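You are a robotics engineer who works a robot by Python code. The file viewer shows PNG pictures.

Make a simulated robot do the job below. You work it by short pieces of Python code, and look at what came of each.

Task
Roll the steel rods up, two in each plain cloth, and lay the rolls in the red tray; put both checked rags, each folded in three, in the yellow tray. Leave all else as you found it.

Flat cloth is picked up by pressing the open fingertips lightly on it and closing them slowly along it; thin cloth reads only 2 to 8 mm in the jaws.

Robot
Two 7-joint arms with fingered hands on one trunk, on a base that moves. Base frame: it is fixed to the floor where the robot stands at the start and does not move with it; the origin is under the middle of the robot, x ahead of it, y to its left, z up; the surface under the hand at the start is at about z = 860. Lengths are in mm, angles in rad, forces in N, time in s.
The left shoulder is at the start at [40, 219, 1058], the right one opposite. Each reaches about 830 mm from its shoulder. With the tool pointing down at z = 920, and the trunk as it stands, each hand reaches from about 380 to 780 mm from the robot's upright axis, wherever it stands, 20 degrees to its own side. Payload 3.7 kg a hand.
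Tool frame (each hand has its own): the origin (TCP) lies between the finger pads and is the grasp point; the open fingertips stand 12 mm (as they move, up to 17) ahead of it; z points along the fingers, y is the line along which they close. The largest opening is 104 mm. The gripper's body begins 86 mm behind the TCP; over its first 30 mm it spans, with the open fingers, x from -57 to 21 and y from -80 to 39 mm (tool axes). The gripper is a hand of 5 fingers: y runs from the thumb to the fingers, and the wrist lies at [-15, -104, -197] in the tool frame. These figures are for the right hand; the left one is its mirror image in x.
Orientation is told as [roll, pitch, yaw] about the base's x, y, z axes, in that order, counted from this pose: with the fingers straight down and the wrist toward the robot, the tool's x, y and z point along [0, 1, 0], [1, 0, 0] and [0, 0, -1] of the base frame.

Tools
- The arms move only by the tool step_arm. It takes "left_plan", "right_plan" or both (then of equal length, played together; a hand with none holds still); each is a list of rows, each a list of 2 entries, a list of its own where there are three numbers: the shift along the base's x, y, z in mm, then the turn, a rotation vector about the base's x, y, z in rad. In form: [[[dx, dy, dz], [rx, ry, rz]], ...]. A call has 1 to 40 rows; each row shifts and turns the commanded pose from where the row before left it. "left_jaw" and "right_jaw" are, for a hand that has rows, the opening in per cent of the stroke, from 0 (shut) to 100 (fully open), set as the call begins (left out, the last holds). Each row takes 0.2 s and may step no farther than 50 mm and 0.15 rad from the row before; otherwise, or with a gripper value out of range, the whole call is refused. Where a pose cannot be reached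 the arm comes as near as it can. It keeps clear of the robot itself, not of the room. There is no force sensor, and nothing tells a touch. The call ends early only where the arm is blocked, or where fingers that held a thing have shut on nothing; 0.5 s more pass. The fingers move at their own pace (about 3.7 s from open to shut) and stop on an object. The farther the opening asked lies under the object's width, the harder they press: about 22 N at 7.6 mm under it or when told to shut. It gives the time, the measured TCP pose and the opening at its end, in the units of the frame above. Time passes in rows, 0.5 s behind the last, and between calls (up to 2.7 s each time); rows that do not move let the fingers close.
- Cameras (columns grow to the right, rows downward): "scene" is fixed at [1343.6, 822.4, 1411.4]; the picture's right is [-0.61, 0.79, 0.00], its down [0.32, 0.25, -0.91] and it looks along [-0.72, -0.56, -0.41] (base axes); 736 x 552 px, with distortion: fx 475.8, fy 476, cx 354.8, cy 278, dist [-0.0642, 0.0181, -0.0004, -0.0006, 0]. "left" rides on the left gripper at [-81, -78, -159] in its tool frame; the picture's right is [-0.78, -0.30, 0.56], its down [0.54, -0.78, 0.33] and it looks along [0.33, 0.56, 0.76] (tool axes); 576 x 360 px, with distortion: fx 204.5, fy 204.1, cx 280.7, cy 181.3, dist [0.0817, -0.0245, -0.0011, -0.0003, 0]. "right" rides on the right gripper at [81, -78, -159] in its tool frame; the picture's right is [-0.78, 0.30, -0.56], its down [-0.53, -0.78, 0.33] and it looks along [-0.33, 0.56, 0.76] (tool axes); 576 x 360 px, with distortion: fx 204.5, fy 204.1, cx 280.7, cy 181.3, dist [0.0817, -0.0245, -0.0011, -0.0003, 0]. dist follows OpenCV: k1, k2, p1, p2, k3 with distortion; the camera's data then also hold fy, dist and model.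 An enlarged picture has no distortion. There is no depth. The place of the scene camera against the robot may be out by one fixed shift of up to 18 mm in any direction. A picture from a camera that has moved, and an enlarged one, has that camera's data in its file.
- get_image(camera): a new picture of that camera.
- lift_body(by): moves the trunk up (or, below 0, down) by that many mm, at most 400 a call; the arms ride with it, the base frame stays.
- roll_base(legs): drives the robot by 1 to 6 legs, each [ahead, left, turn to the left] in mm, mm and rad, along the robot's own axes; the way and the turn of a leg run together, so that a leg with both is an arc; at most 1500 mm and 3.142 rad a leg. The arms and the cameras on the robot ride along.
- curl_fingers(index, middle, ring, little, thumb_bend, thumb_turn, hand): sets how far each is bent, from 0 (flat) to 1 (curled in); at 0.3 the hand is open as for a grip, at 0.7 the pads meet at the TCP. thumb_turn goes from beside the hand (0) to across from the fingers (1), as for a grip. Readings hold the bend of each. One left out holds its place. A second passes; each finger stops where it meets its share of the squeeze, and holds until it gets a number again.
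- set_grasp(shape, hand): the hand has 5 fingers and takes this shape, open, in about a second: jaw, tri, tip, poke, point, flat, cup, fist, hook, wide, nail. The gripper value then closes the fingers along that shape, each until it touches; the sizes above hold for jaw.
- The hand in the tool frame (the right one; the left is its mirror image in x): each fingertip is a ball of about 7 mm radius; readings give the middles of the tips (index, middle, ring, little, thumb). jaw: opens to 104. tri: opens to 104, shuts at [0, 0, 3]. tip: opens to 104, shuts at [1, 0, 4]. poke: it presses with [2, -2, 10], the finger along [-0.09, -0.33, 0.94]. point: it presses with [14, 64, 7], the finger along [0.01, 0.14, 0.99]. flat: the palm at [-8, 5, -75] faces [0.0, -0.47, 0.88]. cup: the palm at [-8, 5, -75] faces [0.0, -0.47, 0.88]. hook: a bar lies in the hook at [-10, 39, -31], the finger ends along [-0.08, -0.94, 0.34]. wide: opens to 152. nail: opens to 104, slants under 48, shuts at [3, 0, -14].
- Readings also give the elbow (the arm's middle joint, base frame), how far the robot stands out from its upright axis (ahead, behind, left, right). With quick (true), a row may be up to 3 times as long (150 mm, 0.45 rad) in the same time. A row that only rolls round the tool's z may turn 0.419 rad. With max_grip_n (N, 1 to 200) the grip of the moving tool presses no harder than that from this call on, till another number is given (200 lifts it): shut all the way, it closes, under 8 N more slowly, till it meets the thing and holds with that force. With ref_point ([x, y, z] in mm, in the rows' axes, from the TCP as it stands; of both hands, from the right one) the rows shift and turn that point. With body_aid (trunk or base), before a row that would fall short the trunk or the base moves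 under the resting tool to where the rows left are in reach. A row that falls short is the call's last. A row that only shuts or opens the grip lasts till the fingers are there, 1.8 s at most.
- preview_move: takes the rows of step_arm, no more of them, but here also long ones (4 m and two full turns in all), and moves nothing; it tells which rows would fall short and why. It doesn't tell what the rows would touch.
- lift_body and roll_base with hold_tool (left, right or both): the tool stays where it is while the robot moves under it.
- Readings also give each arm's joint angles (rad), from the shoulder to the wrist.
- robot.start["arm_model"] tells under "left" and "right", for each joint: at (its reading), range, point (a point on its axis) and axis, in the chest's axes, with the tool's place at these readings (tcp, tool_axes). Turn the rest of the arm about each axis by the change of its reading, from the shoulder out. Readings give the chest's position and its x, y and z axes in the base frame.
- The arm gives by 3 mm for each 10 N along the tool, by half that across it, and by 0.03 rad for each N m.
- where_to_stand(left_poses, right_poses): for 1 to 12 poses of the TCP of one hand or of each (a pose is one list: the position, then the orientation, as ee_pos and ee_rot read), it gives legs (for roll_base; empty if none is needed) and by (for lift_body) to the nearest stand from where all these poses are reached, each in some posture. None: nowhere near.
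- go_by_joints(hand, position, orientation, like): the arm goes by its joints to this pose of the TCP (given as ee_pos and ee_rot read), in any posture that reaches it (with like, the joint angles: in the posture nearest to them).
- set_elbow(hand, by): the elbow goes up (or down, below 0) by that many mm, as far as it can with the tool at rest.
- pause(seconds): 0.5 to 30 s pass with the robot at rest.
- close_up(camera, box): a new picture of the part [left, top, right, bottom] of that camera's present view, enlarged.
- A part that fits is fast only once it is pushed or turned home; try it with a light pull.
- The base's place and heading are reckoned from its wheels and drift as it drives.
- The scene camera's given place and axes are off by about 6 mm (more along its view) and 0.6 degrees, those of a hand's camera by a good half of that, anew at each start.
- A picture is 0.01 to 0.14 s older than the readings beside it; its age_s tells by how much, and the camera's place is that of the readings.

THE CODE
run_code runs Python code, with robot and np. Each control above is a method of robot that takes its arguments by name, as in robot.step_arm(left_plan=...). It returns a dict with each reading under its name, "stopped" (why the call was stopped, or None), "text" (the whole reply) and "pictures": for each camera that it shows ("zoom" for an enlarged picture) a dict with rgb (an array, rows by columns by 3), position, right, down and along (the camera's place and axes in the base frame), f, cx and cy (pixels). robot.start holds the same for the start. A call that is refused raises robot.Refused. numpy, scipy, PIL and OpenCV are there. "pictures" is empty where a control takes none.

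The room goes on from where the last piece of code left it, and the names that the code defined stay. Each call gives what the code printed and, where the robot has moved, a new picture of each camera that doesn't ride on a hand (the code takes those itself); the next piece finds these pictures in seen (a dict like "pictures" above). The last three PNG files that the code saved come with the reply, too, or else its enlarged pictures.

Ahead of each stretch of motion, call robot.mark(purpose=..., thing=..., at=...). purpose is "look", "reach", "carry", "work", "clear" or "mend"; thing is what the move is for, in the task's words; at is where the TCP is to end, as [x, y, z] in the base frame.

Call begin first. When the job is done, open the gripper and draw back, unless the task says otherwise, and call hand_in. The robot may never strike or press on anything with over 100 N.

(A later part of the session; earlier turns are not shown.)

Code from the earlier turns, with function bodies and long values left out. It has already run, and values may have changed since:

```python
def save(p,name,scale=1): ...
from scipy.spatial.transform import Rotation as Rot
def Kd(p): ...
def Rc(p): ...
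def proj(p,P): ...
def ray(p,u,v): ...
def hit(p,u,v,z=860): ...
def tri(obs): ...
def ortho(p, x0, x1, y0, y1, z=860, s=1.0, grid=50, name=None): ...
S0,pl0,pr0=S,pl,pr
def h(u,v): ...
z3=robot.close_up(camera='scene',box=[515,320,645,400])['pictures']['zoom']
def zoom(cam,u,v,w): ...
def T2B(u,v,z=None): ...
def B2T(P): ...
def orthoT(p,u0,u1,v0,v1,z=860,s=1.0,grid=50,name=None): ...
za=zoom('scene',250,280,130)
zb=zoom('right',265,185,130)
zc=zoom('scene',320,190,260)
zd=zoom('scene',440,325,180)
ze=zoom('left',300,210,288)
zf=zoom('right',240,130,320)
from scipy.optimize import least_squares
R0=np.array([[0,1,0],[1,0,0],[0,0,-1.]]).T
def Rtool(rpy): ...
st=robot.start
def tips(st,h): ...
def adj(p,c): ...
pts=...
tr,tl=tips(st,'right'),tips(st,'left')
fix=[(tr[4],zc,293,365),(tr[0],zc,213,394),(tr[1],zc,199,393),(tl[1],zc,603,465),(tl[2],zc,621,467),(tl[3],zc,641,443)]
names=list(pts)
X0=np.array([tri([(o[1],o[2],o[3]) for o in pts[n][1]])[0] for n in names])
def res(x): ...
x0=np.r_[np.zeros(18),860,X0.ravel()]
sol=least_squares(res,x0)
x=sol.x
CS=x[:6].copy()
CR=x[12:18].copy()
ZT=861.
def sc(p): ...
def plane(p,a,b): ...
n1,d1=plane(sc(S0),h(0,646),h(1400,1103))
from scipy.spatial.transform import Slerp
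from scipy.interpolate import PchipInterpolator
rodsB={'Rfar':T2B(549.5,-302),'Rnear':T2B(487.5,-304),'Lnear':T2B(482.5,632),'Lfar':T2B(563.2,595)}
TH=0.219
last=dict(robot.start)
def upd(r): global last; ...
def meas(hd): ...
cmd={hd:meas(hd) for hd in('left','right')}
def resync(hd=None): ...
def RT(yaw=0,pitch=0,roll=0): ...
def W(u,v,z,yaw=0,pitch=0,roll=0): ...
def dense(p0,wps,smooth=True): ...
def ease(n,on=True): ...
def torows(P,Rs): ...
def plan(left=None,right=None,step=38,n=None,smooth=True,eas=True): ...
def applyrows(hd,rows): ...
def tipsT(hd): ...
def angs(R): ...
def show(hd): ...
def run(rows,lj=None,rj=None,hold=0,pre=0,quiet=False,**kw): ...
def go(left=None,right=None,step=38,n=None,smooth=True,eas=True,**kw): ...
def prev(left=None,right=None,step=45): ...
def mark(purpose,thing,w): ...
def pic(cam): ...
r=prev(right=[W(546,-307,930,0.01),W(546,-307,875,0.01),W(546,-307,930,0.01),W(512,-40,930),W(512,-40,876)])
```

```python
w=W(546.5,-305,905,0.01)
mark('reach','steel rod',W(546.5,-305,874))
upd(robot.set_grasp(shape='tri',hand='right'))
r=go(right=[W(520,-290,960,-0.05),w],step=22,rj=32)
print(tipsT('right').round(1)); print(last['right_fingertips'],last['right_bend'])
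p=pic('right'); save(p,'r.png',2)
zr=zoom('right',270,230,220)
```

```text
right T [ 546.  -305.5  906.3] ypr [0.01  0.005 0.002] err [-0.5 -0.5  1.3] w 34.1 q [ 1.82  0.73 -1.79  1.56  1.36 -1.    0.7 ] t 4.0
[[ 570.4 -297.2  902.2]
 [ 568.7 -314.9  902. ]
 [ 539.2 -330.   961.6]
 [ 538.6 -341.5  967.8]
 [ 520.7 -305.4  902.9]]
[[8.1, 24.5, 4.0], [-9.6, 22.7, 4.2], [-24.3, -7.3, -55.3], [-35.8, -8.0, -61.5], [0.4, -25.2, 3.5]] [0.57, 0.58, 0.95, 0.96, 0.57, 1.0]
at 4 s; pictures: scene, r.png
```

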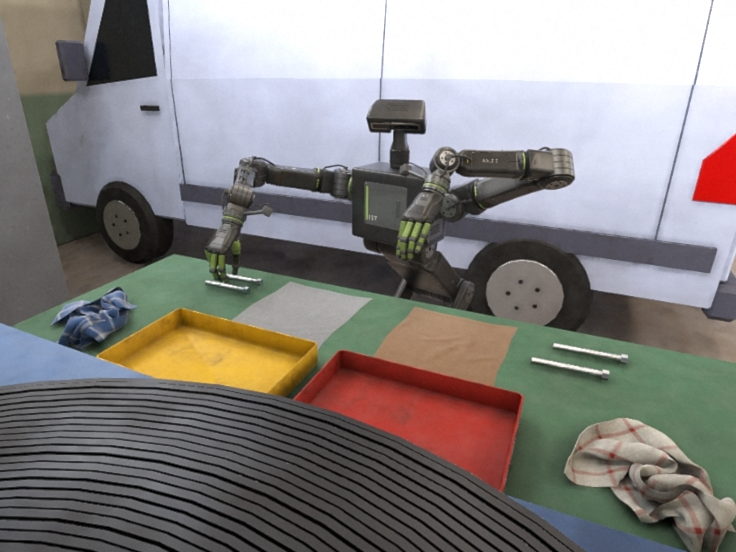

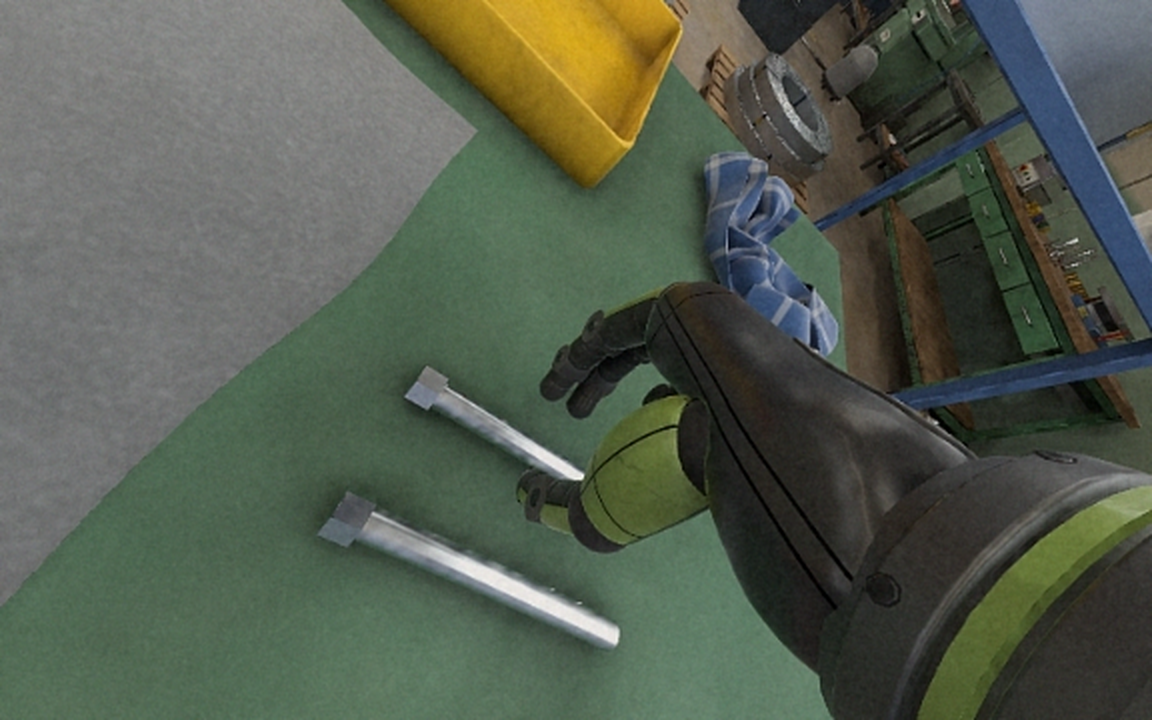

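```python
pr1=p
X,e=tri([(pr0,*h(487,172)),(pr1,*h(478,129))]); print('grey FR',B2T(X).round(1),e)
orthoT(pr1,430,620,-420,-150,z=869,s=4,grid=10,name='r.png')
save(zr,'z.png',2)
zs=zoom('scene',230,265,123); save(zs,'s.png')
print(proj(sc(zs),[T2B(*t) for t in tipsT('right')]).round())
```

```text
grey FR [ 735.8 -187.2  865.8] [np.float64(0.6968262043252988), np.float64(0.6968262043249638)]
[[345. 368.]
 [317. 360.]
 [319. 215.]
 [298. 199.]
 [398. 326.]]
at 4 s; pictures: r.png, z.png, s.png
```

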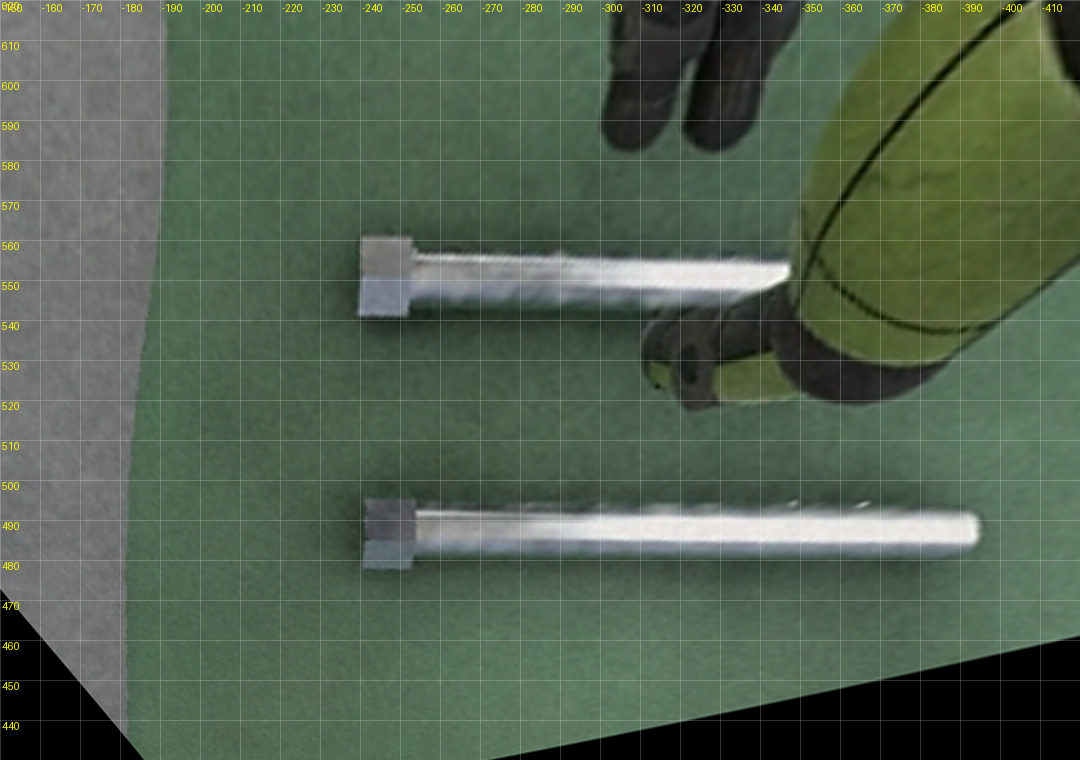

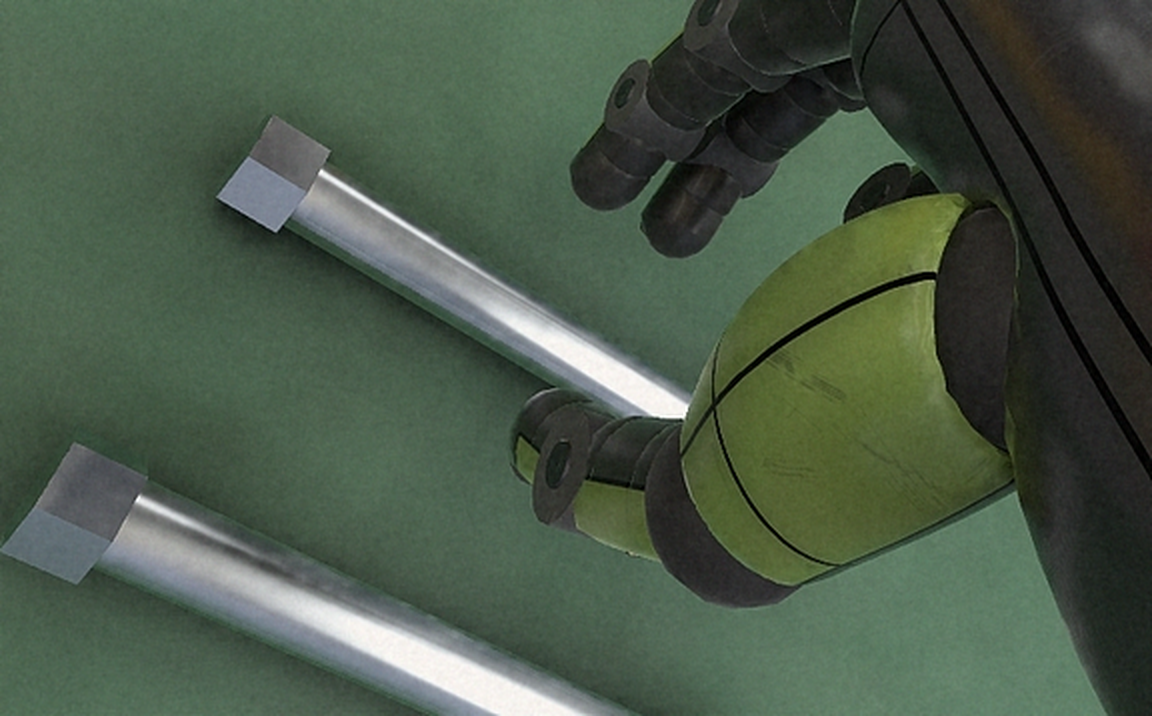

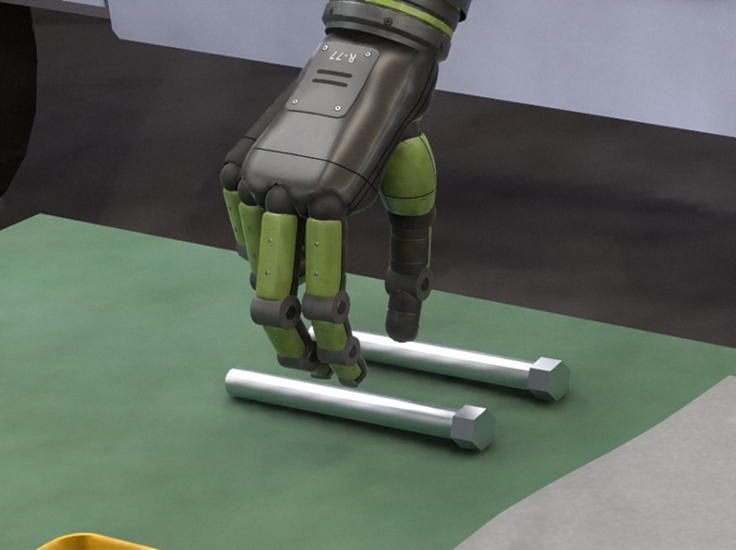

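```python
for A,B in [([(208,207),(234,220),(230,238),(203,230)],[(76,443),(148,477),(113,543),(38,508)]),([(234,75),(259,85),(256,103),(231,94)],[(274,116),(331,151),(306,192),(250,157)])]:
    Xs=[]
    for a,b in zip(A,B):
        X,e=tri([(zb,*a),(zr,*h(*b))]); Xs.append(X); print(B2T(X).round(1),np.round(e,1))
print(proj(zr,[T2B(*t) for t in tipsT('right')]).round()*2)
```

```text
[ 493.7 -239.6  884.9] [1. 1.]
[ 493.6 -251.6  882.9] [0.5 0.5]
[ 484.1 -250.8  886.1] [1.3 1.3]
[ 484.3 -239.9  884.4] [1. 1.]
[ 555.2 -239.2  882.5] [1. 1.]
[ 554.7 -250.5  883.9] [1.2 1.2]
[ 544.6 -250.   885.9] [1.1 1.1]
[ 545.9 -239.4  883. ] [0.8 0.8]
[[ 616.  180.]
 [ 684.  234.]
 [ 958.  362.]
 [1046.  398.]
 [ 562.  448.]]
at 4 s; pictures: none, as the robot has not moved
```

```python
r=go(right=[W(548.5,-305.5,875.5,0.0)],step=10)
print(tipsT('right').round(1),last['right_bend'])
r=go(right=[cmd['right']],n=1,rj=0,max_grip_n=14,hold=2)
print(tipsT('right').round(1),last['right_bend'])
zr=zoom('right',270,230,160); zs=zoom('scene',230,270,123)
```

```text
right T [ 547.5 -306.2  876.5] ypr [0.001 0.    0.003] err [-1.  -0.7  1. ] w 34.1 q [ 1.76  0.73 -1.8   1.56  1.29 -0.95  0.74] t 5.0
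[[ 572.  -298.   872.5]
 [ 570.2 -315.7  872.3]
 [ 540.2 -330.6  931.7]
 [ 539.5 -342.1  937.9]
 [ 522.3 -305.8  873. ]] [0.57, 0.58, 0.95, 0.96, 0.57, 1.0]
right T [ 547.7 -305.6  877.1] ypr [ 0.001 -0.002  0.003] err [-0.8 -0.1  1.6] w 8.8 q [ 1.76  0.73 -1.8   1.56  1.3  -0.95  0.74] t 7.2
[[ 558.3 -296.6  873.5]
 [ 557.9 -314.   873.7]
 [ 540.6 -329.8  939.4]
 [ 540.2 -342.1  944.8]
 [ 534.5 -306.   874. ]] [0.68, 0.68, 1.0, 1.0, 0.66, 1.0]
at 7 s; pictures: scene, 024_zoom.png, 025_zoom.png
```

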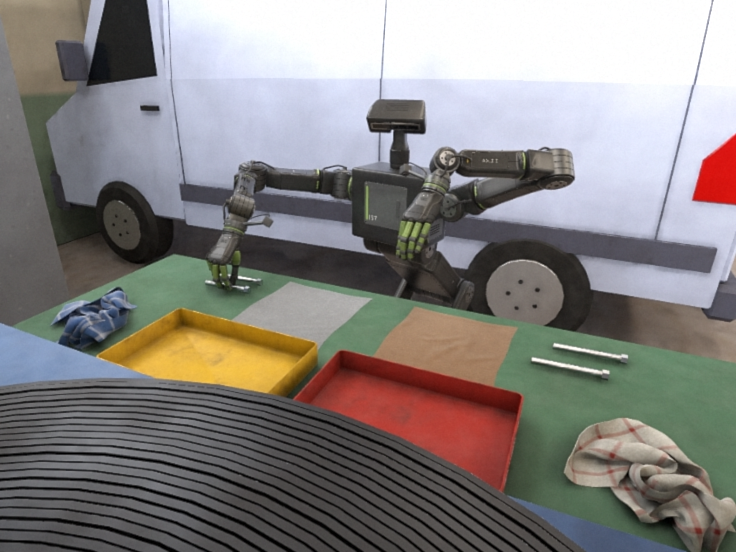

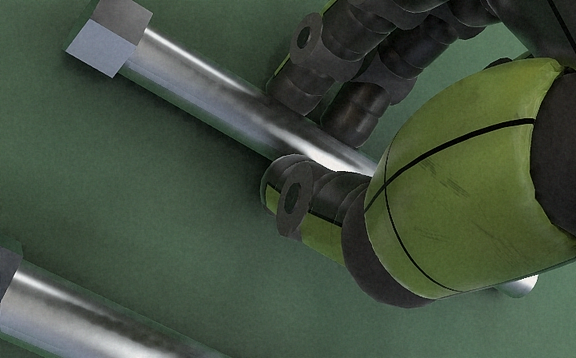

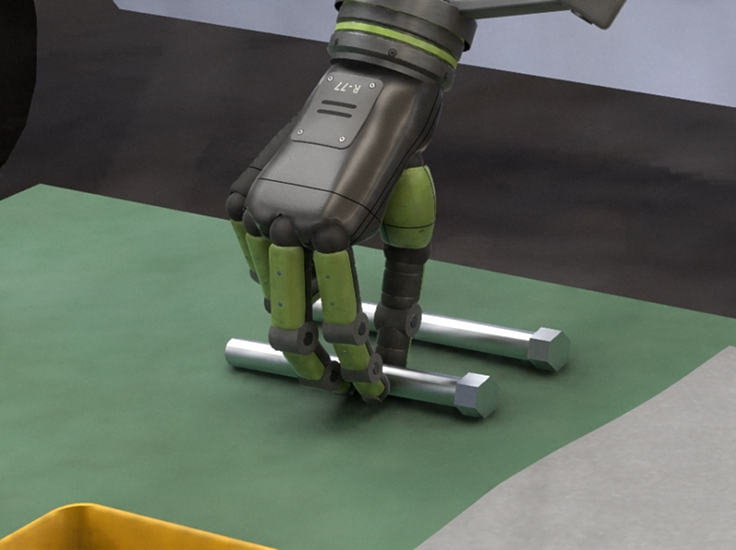

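```python
mark('carry','steel rod',W(521,-37,878))
r=go(right=[W(548.5,-305.5,893)],n=2)
print(last['right_grip_width'])
if last['right_grip_width']>5 and not r['stopped']:
    r=go(right=[W(545,-280,915),W(525,-70,915),W(521,-37,886)],step=32)
    print(tipsT('right').round(1),last['right_bend'])
p=pic('right'); save(p,'r.png',2); zs=zoom('scene',310,290,140); save(zs,'s.png')
```

```text
right T [ 547.5 -306.5  894.7] ypr [ 0.001 -0.002  0.003] err [-1.  -1.   1.7] w 8.6 q [ 1.79  0.73 -1.78  1.56  1.32 -0.99  0.72] t 8.0
8.6
right T [520.3 -37.7 887.2] ypr [0.003 0.002 0.005] err [-0.7 -0.7  1.2] w 8.8 q [ 1.81  0.15 -1.77  1.59  1.17 -1.2   1.36] t 11.0
[[531.1 -29.  883.3]
 [530.  -47.  884.5]
 [516.3 -63.1 953.7]
 [515.  -74.9 957.5]
 [507.1 -38.2 884.1]] [0.68, 0.68, 1.0, 1.0, 0.66, 1.0]
at 11 s; pictures: scene, r.png, s.png
```

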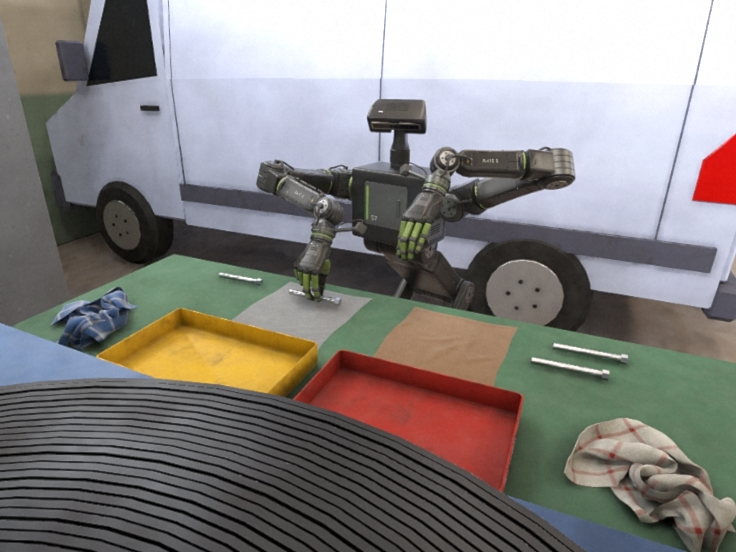

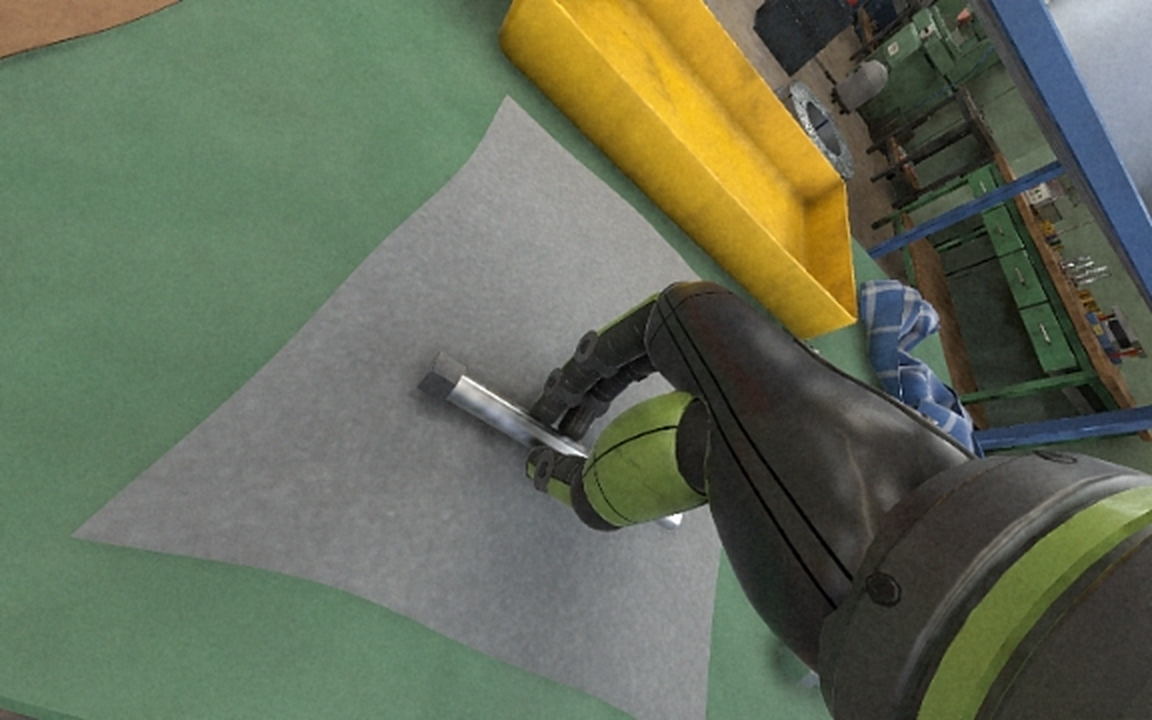

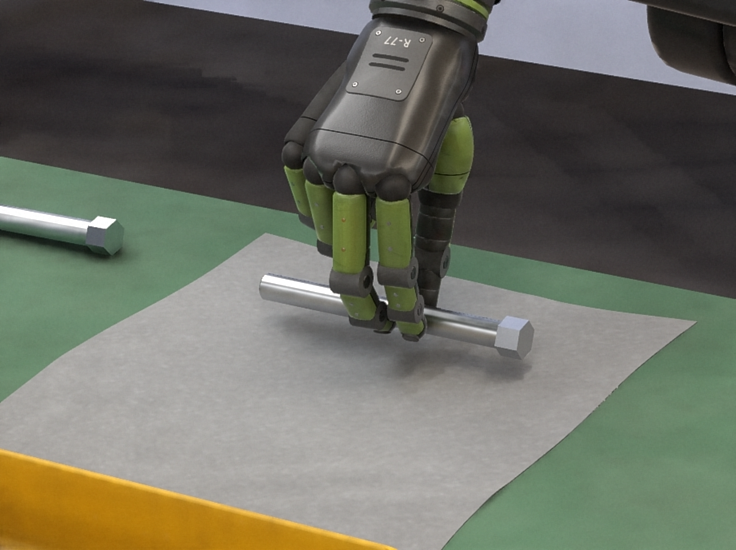

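```python
r=go(right=[W(521,-37,877.5)],n=2)
mark('clear','steel rod',W(518,-50,912))
r=go(right=[cmd['right']],n=1,rj=28)
mark('reach','steel rod',W(486.5,-306,875.5))
r=go(right=[W(521,-38,900),W(515,-80,920),W(490,-280,918),W(486.5,-306,900),W(486.5,-306,875.5)],step=32)
print(tipsT('right').round(1))
p=pic('right'); save(p,'r.png',2); zs=zoom('scene',290,285,170); save(zs,'s.png')
```

```text
right T [520.1 -37.5 878.7] ypr [0.003 0.002 0.003] err [-0.9 -0.5  1.2] w 8.8 q [ 1.81  0.14 -1.8   1.59  1.16 -1.18  1.37] t 11.9
right T [521.  -37.5 878.7] ypr [0.003 0.002 0.005] err [ 0.  -0.5  1.2] w 29.5 q [ 1.81  0.14 -1.79  1.59  1.16 -1.18  1.37] t 13.4
right T [ 486.5 -307.1  876.7] ypr [ 0.001 -0.002  0.   ] err [-0.  -1.1  1.2] w 29.5 q [ 1.81  0.89 -1.84  1.84  1.21 -0.99  0.88] t 16.6
[[ 509.1 -297.3  872.6]
 [ 508.5 -316.3  873.2]
 [ 479.4 -332.3  931.9]
 [ 478.7 -343.   938.5]
 [ 463.2 -308.3  873.6]]
at 17 s; pictures: scene, r.png, s.png
```

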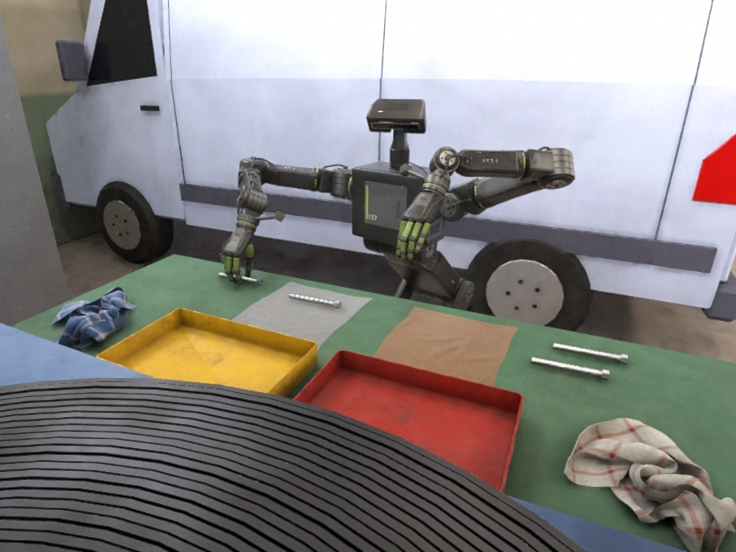

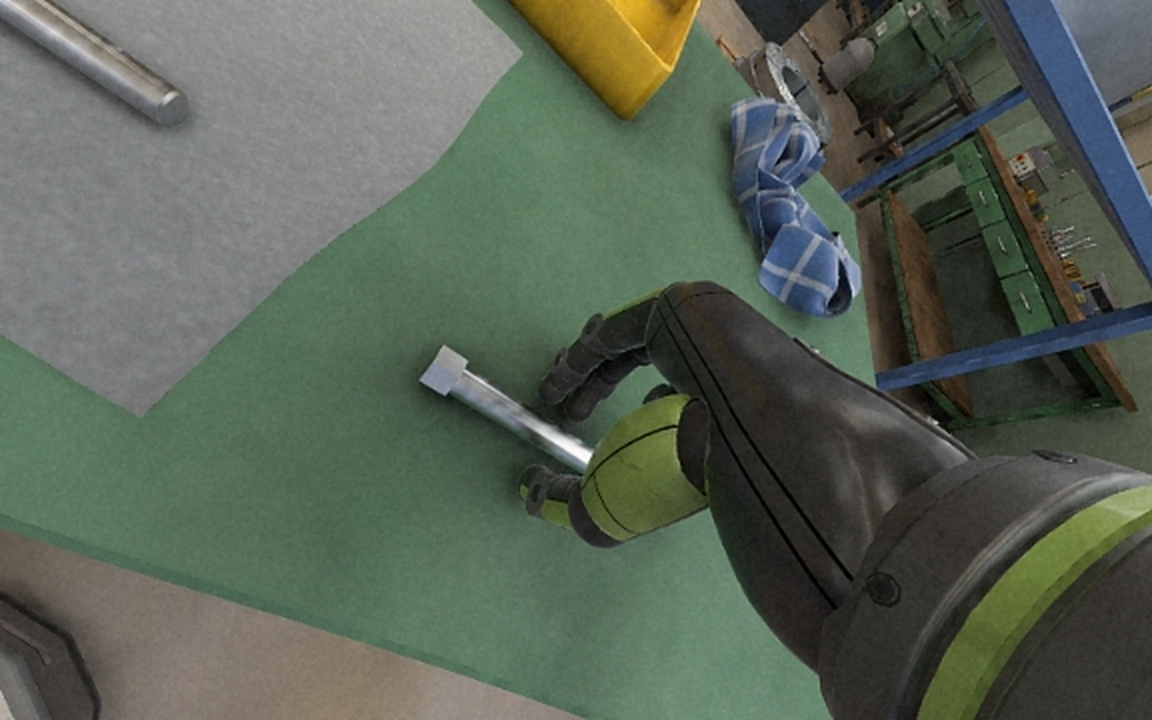

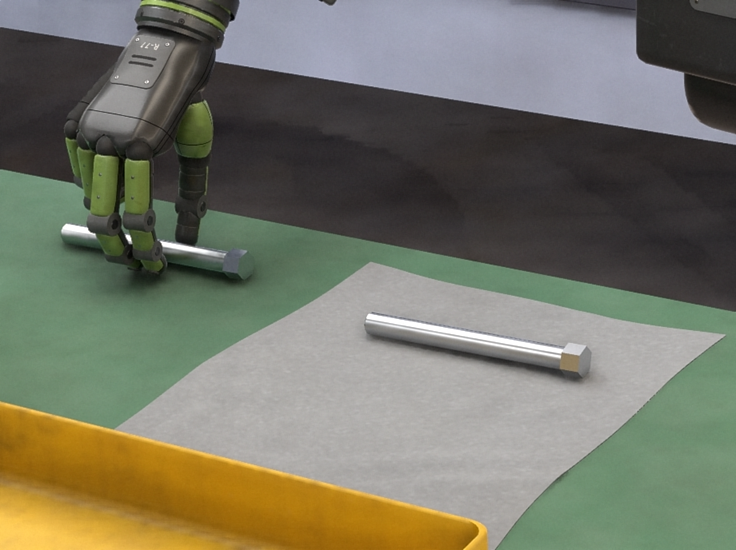

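```python
print(B2T(hit(p,*h(172,107),874)).round(1), B2T(hit(sc(zs),370,323,872)).round(1), B2T(hit(sc(zs),584,360,875)).round(1))
r=go(right=[cmd['right']],n=1,rj=0,max_grip_n=14,hold=1)
mark('carry','steel rod',W(488,-53,877.5))
r=go(right=[W(486.5,-306,893)],n=2)
if last['right_grip_width']>5 and not r['stopped']:
    r=go(right=[W(487,-280,912),W(488,-85,912),W(488,-53,892),W(488,-53,877.5)],step=30)
    print(tipsT('right').round(1),last['right_bend'])
p=pic('right'); save(p,'r.png',2); zs=zoom('scene',310,290,123); save(zs,'s.png')
```

```text
[ 521.5 -123.   874. ] [ 525.4 -119.1  872. ] [520.1  27.2 875. ]
right T [ 486.5 -307.   876.3] ypr [ 0.002 -0.002  0.   ] err [ 0.  -1.   0.8] w 10.8 q [ 1.81  0.88 -1.84  1.84  1.21 -0.99  0.88] t 18.5
right T [ 486.2 -306.7  894. ] ypr [ 0.001 -0.002  0.   ] err [-0.3 -0.7  1. ] w 10.6 q [ 1.84  0.89 -1.82  1.84  1.25 -1.02  0.86] t 19.4
right T [487.6 -54.  879.2] ypr [0.003 0.002 0.002] err [-0.4 -1.   1.7] w 10.6 q [ 1.81  0.23 -1.78  1.76  1.12 -1.23  1.44] t 22.6
[[498.8 -46.1 874.7]
 [498.2 -62.9 875.9]
 [483.8 -79.7 944.9]
 [482.9 -91.6 950.2]
 [473.8 -53.9 877.8]] [0.67, 0.68, 1.0, 1.0, 0.66, 1.0]
at 23 s; pictures: scene, r.png, s.png
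```

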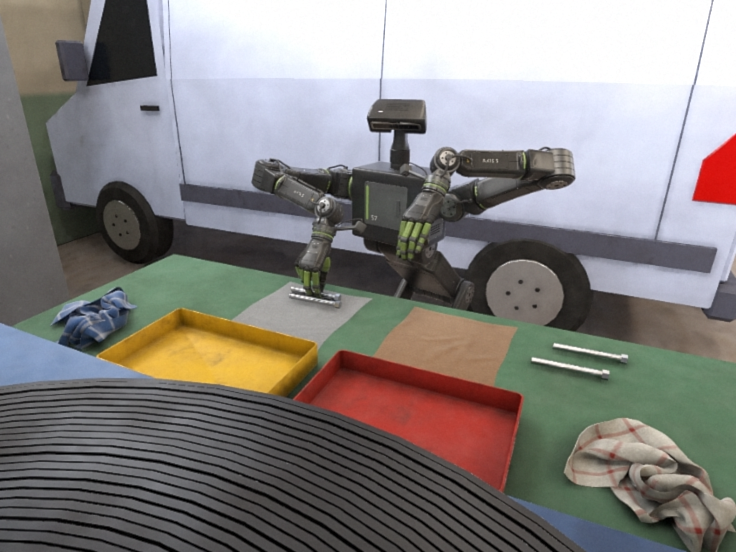

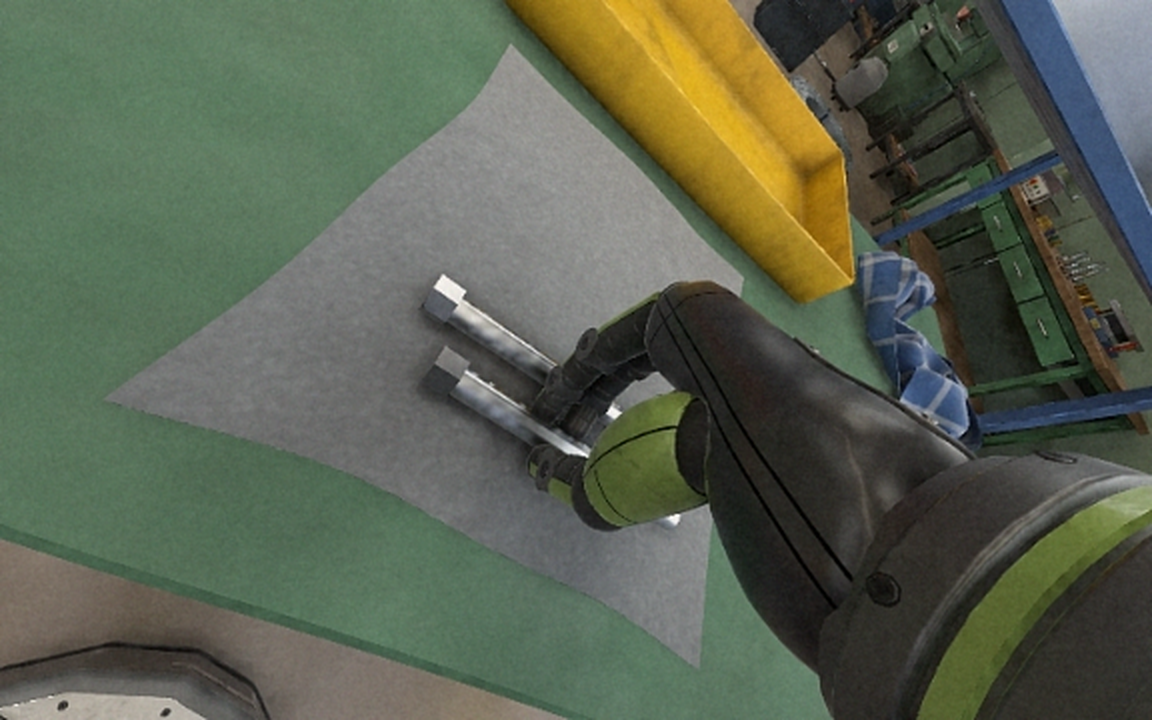

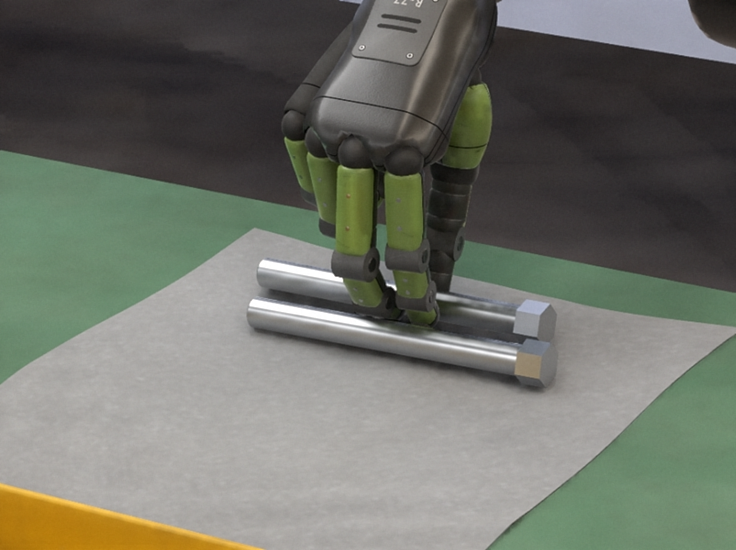

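```python
orthoT(p,400,760,-220,120,z=866,s=2.5,grid=20,name='r.png')
wr=W(449,-152,890,0.06); wl=W(447,50,892,-0.06)
r=prev(right=[W(485,-55,910),W(455,-140,910,0.05),wr],left=[W(440,90,960,-0.1),wl])
r=prev(right=[W(485,-55,910),W(455,-140,910,0.05),wr,W(496,-152,912,0.06,0.3),W(540,-152,895,0.06,0.6)],left=[W(440,90,960,-0.1),wl,W(496,50,912,-0.06,0.3),W(540,50,895,-0.06,0.6)])
```

```text
every row is in reach
left fingertips at the last pose, as now bent (base frame): [[483.0, 148.0, 890.0], [481.0, 165.0, 889.0], [480.0, 182.0, 893.0], [474.0, 197.0, 912.0], [367.0, 136.0, 891.0]]
right fingertips at the last pose, as now bent (base frame): [[480.0, -41.0, 887.0], [484.0, -57.0, 888.0], [474.0, -77.0, 957.0], [476.0, -89.0, 962.0], [459.0, -55.0, 889.0]]
left hand would fall short: row 10, 11 (row 10: joint 1, 2 at its end (1 is at the shoulder); short by 5.0 mm and 0.035 rad; another posture of the arm reaches the last pose; with body_aid the robot looks for a place from which the rows are in reach)
left fingertips at the last pose, as now bent (base frame): [[562.0, 167.0, 861.0], [560.0, 183.0, 859.0], [560.0, 201.0, 862.0], [566.0, 217.0, 879.0], [466.0, 157.0, 928.0]]
right fingertips at the last pose, as now bent (base frame): [[564.0, -22.0, 887.0], [570.0, -38.0, 887.0], [600.0, -47.0, 953.0], [604.0, -58.0, 958.0], [549.0, -35.0, 902.0]]
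at 23 s; pictures: scene, r.png
```

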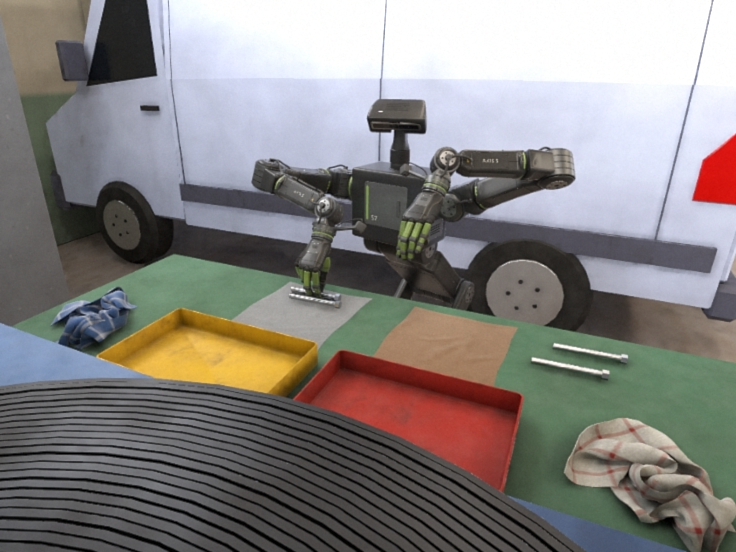

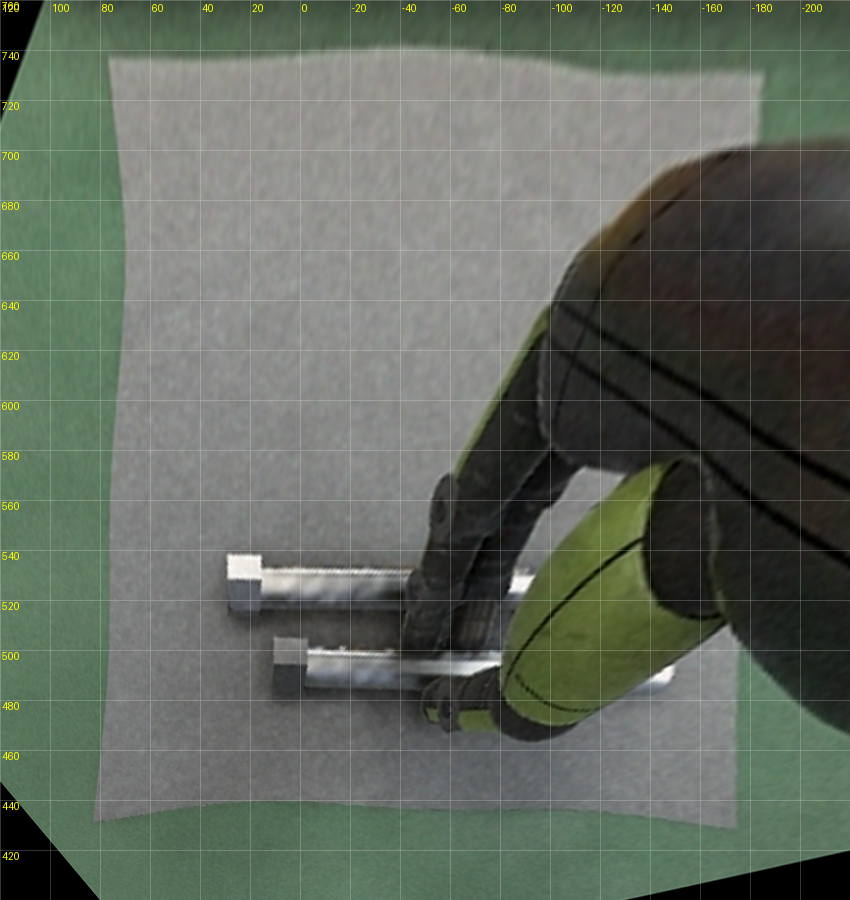

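```python
AM=robot.start['arm_model']
def chest():
    return np.array(last['chest position'],float),np.array(last['chest axes'],float).T
def fk(hd,q,ch=None,pts=False):
    m=AM[hd]; Rr=np.eye(3); t=np.zeros(3); out=[]
    for a,p_,q0,qi in zip(m['axis'],m['point'],m['at'],q):
        a=np.array(a); a=a/np.linalg.norm(a); p_=np.array(p_)
        out.append(Rr@p_+t)
        Ri=Rot.from_rotvec(a*(qi-q0)).as_matrix()
        t=Rr@(p_-Ri@p_)+t; Rr=Rr@Ri
    cp,cR=ch or chest()
    P=cp+cR@(Rr@np.array(m['tcp'])+t); RR=cR@Rr@np.array(m['tool_axes']).T
    if pts: return P,RR,[cp+cR@o for o in out]
    return P,RR
def ik(hd,pose,q0,ch=None,wq=0.3):
    lo,hi=np.array(AM[hd]['range']).T; q0=np.clip(np.array(q0,float),lo+0.03,hi-0.03)
    def f(q):
        P,RR=fk(hd,q,ch)
        return np.r_[P-pose[0],Rot.from_matrix(RR@pose[1].T).as_rotvec()*200,(q-q0)*wq]
    s=least_squares(f,q0,bounds=(lo+0.02,hi-0.02)); return s.x,np.linalg.norm(s.fun[:6])
print(fk('right',last['right_joint angles'])[0],last['right_ee_pos'])
print(fk('left',last['left_joint angles'])[0],last['left_ee_pos'])
q=[1.9,0.7,-1.8,2.0,1.2,-1.2,1.2]
for w in [W(440,90,960,-0.1),wl,W(496,50,912,-0.06,0.3),W(540,50,895,-0.06,0.6)]:
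    q,e=ik('left',w,q); print(q.round(2),round(e,1),fk('left',q,pts=True)[2][3].round())
q0=np.array(last['left_joint angles']); q1,e=ik('left',W(440,80,950,-0.1),[1.9,0.7,-1.8,2.0,1.2,-1.2,1.2])
for t in np.linspace(0,1,6): print(B2T(fk('left',q0+(q1-q0)*t)[0]).round())
```

```text
[487.79   52.473 879.664] [487.7, 53.2, 879.2]
[ 370.165  272.488 1020.431] [370.7, 273.0, 1019.5]
[ 2.09  0.95 -1.75  2.31  1.31 -1.49  1.48] 0.0 [ 217.  466. 1154.]
[ 1.92  0.78 -1.83  2.28  1.1  -1.46  1.71] 0.0 [ 267.  429. 1135.]
[ 1.88  0.73 -1.73  1.85  1.47 -1.45  1.28] 0.0 [ 280.  417. 1130.]
[ 1.76  0.57 -1.69  1.34  1.69 -1.57  0.93] 0.0 [ 314.  374. 1107.]
[ 421.  186. 1020.]
[ 428.  230. 1000.]
[433. 206. 970.]
[434. 143. 953.]
[429.  88. 947.]
[440.  80. 950.]
at 23 s; pictures: none, as the robot has not moved
```

```python
def rpy(R): return Rot.from_matrix(R@R0.T).as_euler('xyz').tolist()
def gbj(hd,w,like):
    r=upd(robot.go_by_joints(hand=hd,position=[float(x) for x in w[0]],orientation=rpy(w[1]),like=[float(x) for x in like]))
    cmd[hd]=w
    if r['stopped']: print('STOPPED',r['stopped']); resync(hd)
    show(hd); return r
upd(robot.set_grasp(shape='tri',hand='left'))
mark('clear','steel rod',W(484,-55,905))
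r=go(right=[W(485,-53,877.5)],left=[cmd['left']],n=2,rj=21,lj=21)
wr=W(453,-156,886,0.03); wl=W(458,52,888,-0.03)
mark('reach','plain cloth',wr)
r=go(right=[W(485,-54,900),W(478,-80,912),W(457,-145,908,0.03),wr],step=25)
mark('reach','plain cloth',wl)
wl1=W(452,60,935,-0.03)
q1,e=ik('left',wl1,[1.95,0.7,-1.8,2.1,1.2,-1.3,1.3]); print(q1.round(2),e)
r=gbj('left',wl1,q1)
pl=pic('left'); pr=pic('right')
orthoT(pl,400,600,-220,140,z=866,s=3,grid=20,name='l.png'); orthoT(pr,400,600,-220,140,z=866,s=3,grid=20,name='r.png')
print(tipsT('right').round(1),tipsT('left').round(1))
```

```text
left T [ 420.   184.8 1020.4] ypr [-0.21   0.002 -0.007] err [-1.  -0.7  0.7] w 23.3 q [-0.07  2.01  0.55  2.31  1.68 -1.2   0.99] t 25.2
right T [485.1 -53.3 879.2] ypr [0.003 0.002 0.002] err [ 0.1 -0.3  1.7] w 21.1 q [ 1.82  0.23 -1.78  1.77  1.12 -1.24  1.45] t 25.2
right T [ 452.3 -156.9  886.3] ypr [ 0.029 -0.002  0.   ] err [-0.7 -0.9  0.3] w 22.2 q [ 1.85  0.58 -1.8   2.02  1.11 -1.18  1.33] t 27.0
[ 2.02  0.81 -1.79  2.25  1.23 -1.49  1.64] 0.0003107043917565488
left T [452.1  59.1 935.2] ypr [-0.028  0.002  0.   ] err [ 0.1 -0.9  0.2] w 22.4 q [ 1.96  0.82 -1.72  2.25  1.22 -1.54  1.63] t 31.2
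[[ 469.9 -148.3  882.8]
 [ 470.7 -166.7  883.4]
 [ 445.6 -182.1  942. ]
 [ 445.6 -193.3  949.3]
 [ 433.5 -157.7  883.9]] [[470.1  49.3 932.2]
 [470.6  68.1 930.6]
 [445.5  84.4 989.8]
 [445.6  95.7 997.1]
 [432.5  58.3 932.5]]
at 31 s; pictures: scene, l.png, r.png
```

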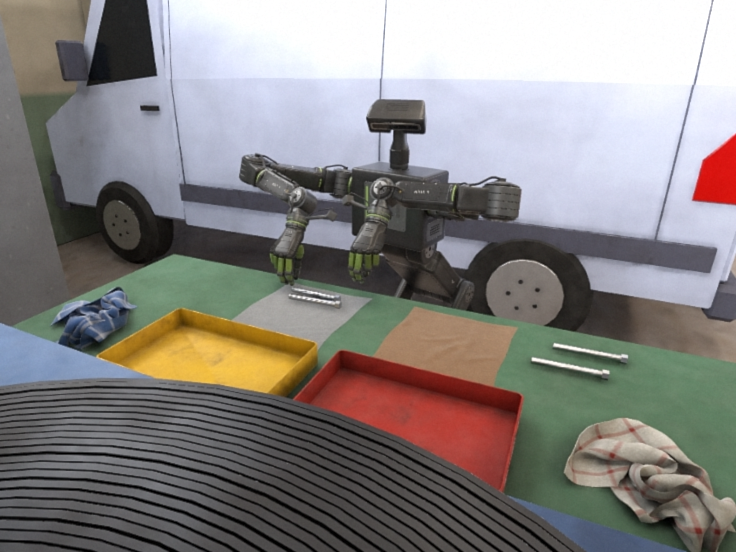

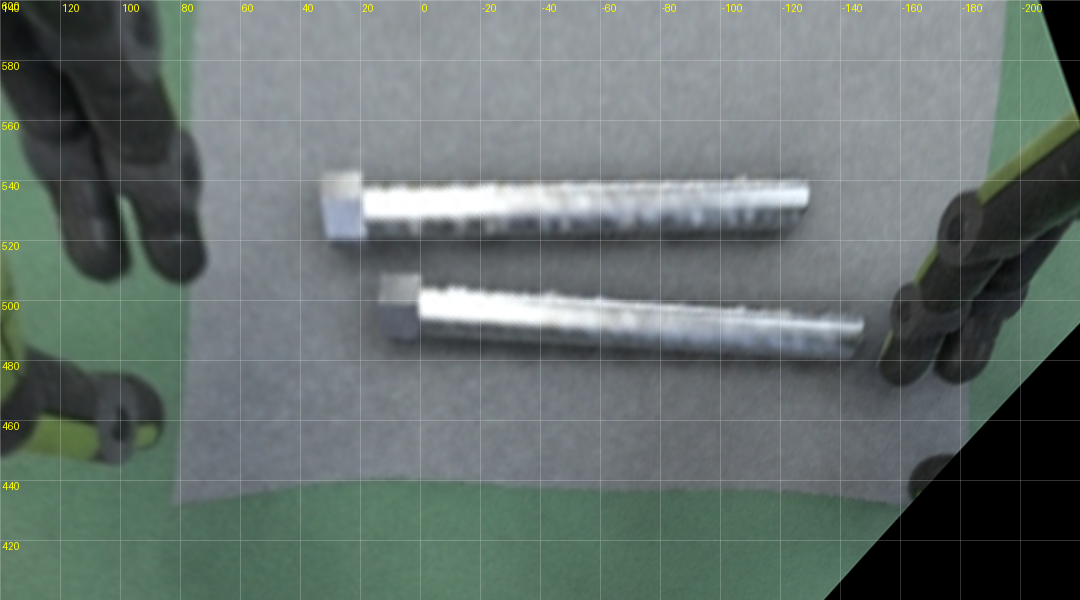

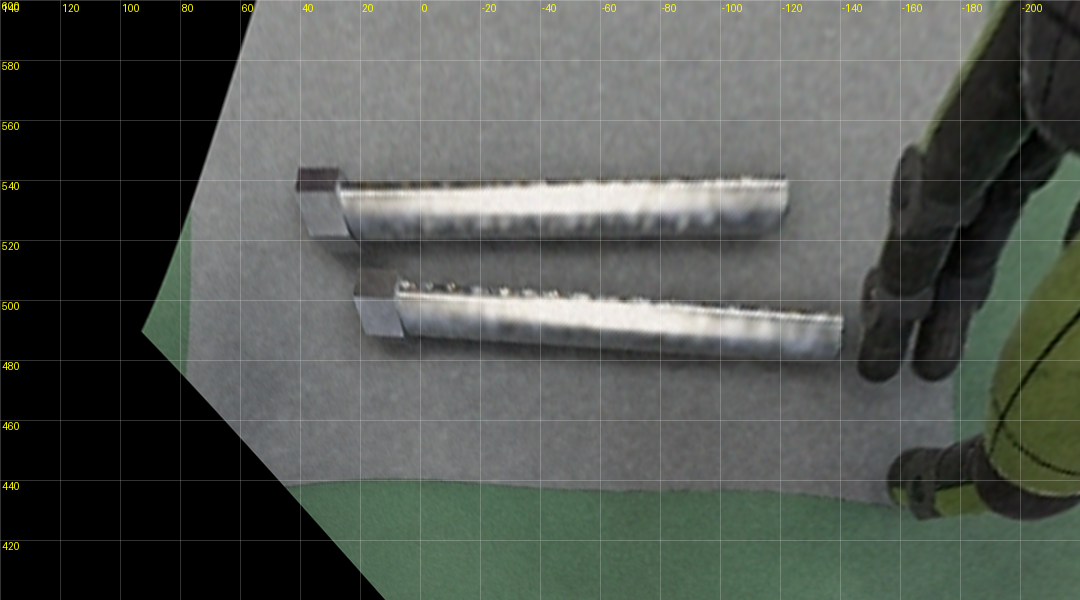

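```python
r=go(right=[W(454,-156,880,0.03),W(454,-156,874,0.03)],left=[W(459,53,890,-0.03),W(459,53,874,-0.03)],step=14)
print(tipsT('right').round(1)[[0,1,4]],tipsT('left').round(1)[[0,1,4]]); print(last['right_fingertips'],last['left_fingertips'])
zl=zoom('left',290,225,130); zr=zoom('right',280,225,130); zs=zoom('scene',330,290,123)
```

```text
left T [458.4  52.2 875.1] ypr [-0.03   0.    -0.002] err [-0.6 -0.8  1.1] w 22.9 q [ 1.84  0.79 -1.81  2.26  1.03 -1.48  1.71] t 33.3
right T [ 453.8 -157.   875.5] ypr [ 0.027 -0.004  0.   ] err [-0.2 -1.   1.5] w 22.7 q [ 1.83  0.58 -1.82  2.02  1.08 -1.18  1.35] t 33.3
[[ 470.  -147.2  872. ]
 [ 472.4 -164.   871. ]
 [ 435.  -157.5  872.5]] [[476.3  42.3 872.1]
 [476.8  59.9 871.2]
 [439.3  52.6 872.1]]
[[9.4, 16.4, 3.6], [-7.5, 18.4, 4.6], [-24.7, -7.3, -55.2], [-35.9, -7.6, -62.5], [0.1, -18.8, 2.9]] [[-9.3, 18.2, 3.0], [8.3, 18.2, 3.9], [25.1, -7.5, -54.6], [36.4, -7.7, -61.9], [-0.1, -19.1, 3.0]]
at 33 s; pictures: scene, 055_zoom.png, 056_zoom.png, 057_zoom.png
```

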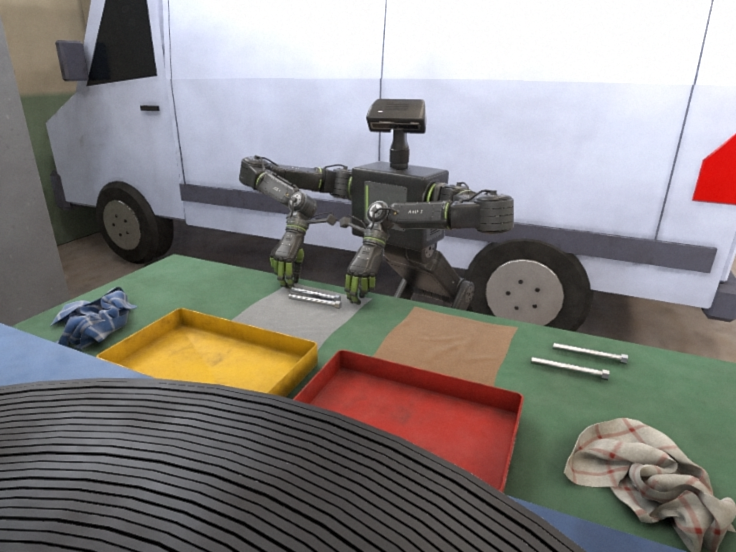

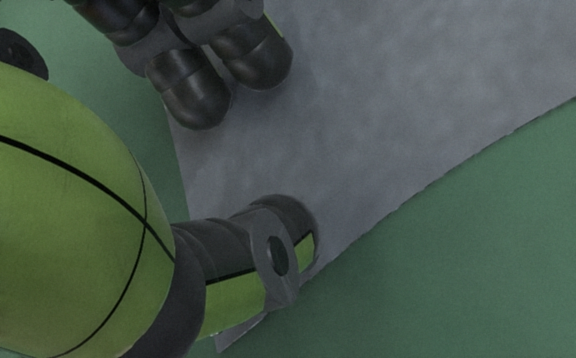

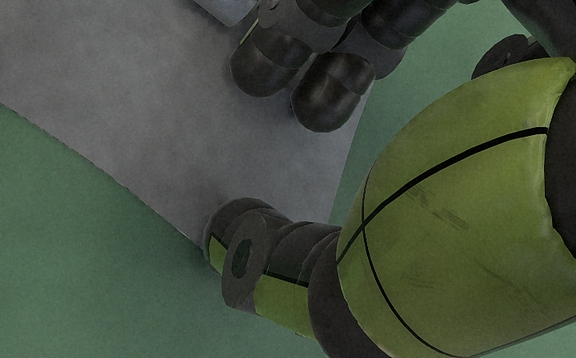

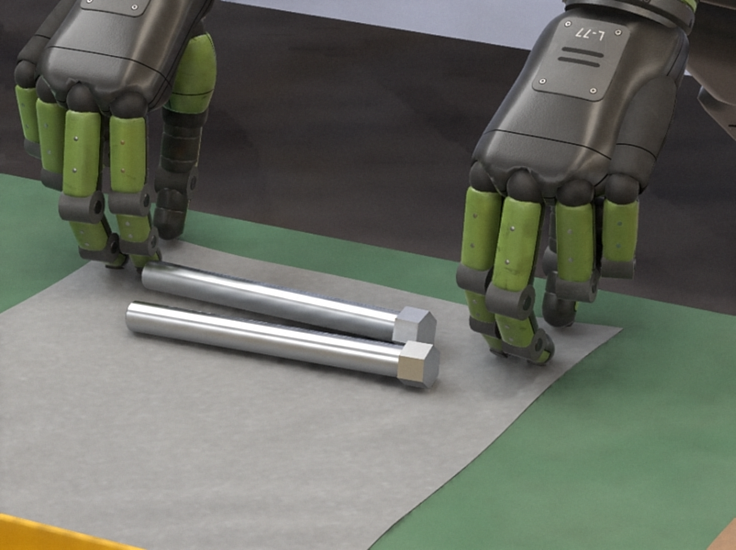

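```python
r=go(right=[W(454,-156,871.5,0.03)],left=[W(459,53,871.5,-0.03)],n=1)
print(tipsT('right').round(1)[[0,1,4]],tipsT('left').round(1)[[0,1,4]]); print(last['right_fingertips'],last['left_fingertips'])
zl=zoom('left',290,225,130); zr=zoom('right',280,225,130)
```

```text
left T [458.5  51.7 875.2] ypr [-0.03   0.    -0.003] err [-0.5 -1.3  3.7] w 21.8 q [ 1.83  0.78 -1.81  2.25  1.03 -1.48  1.71] t 34.0
right T [ 453.8 -156.8  875.2] ypr [ 0.029 -0.007  0.   ] err [-0.2 -0.8  3.7] w 23.5 q [ 1.82  0.58 -1.82  2.02  1.07 -1.17  1.34] t 34.0
[[ 470.6 -147.4  871.7]
 [ 472.2 -165.5  871.5]
 [ 435.  -157.3  872.2]] [[476.4  41.9 872.2]
 [476.3  60.1 870.9]
 [439.4  52.2 872.2]]
[[8.9, 17.1, 3.6], [-9.2, 18.1, 3.8], [-24.7, -7.3, -55.2], [-35.9, -7.6, -62.5], [0.1, -18.8, 2.9]] [[-9.3, 18.2, 3.0], [8.9, 17.6, 4.3], [25.1, -7.5, -54.6], [36.4, -7.7, -61.9], [-0.1, -19.1, 3.0]]
at 34 s; pictures: scene, 060_zoom.png, 061_zoom.png
```

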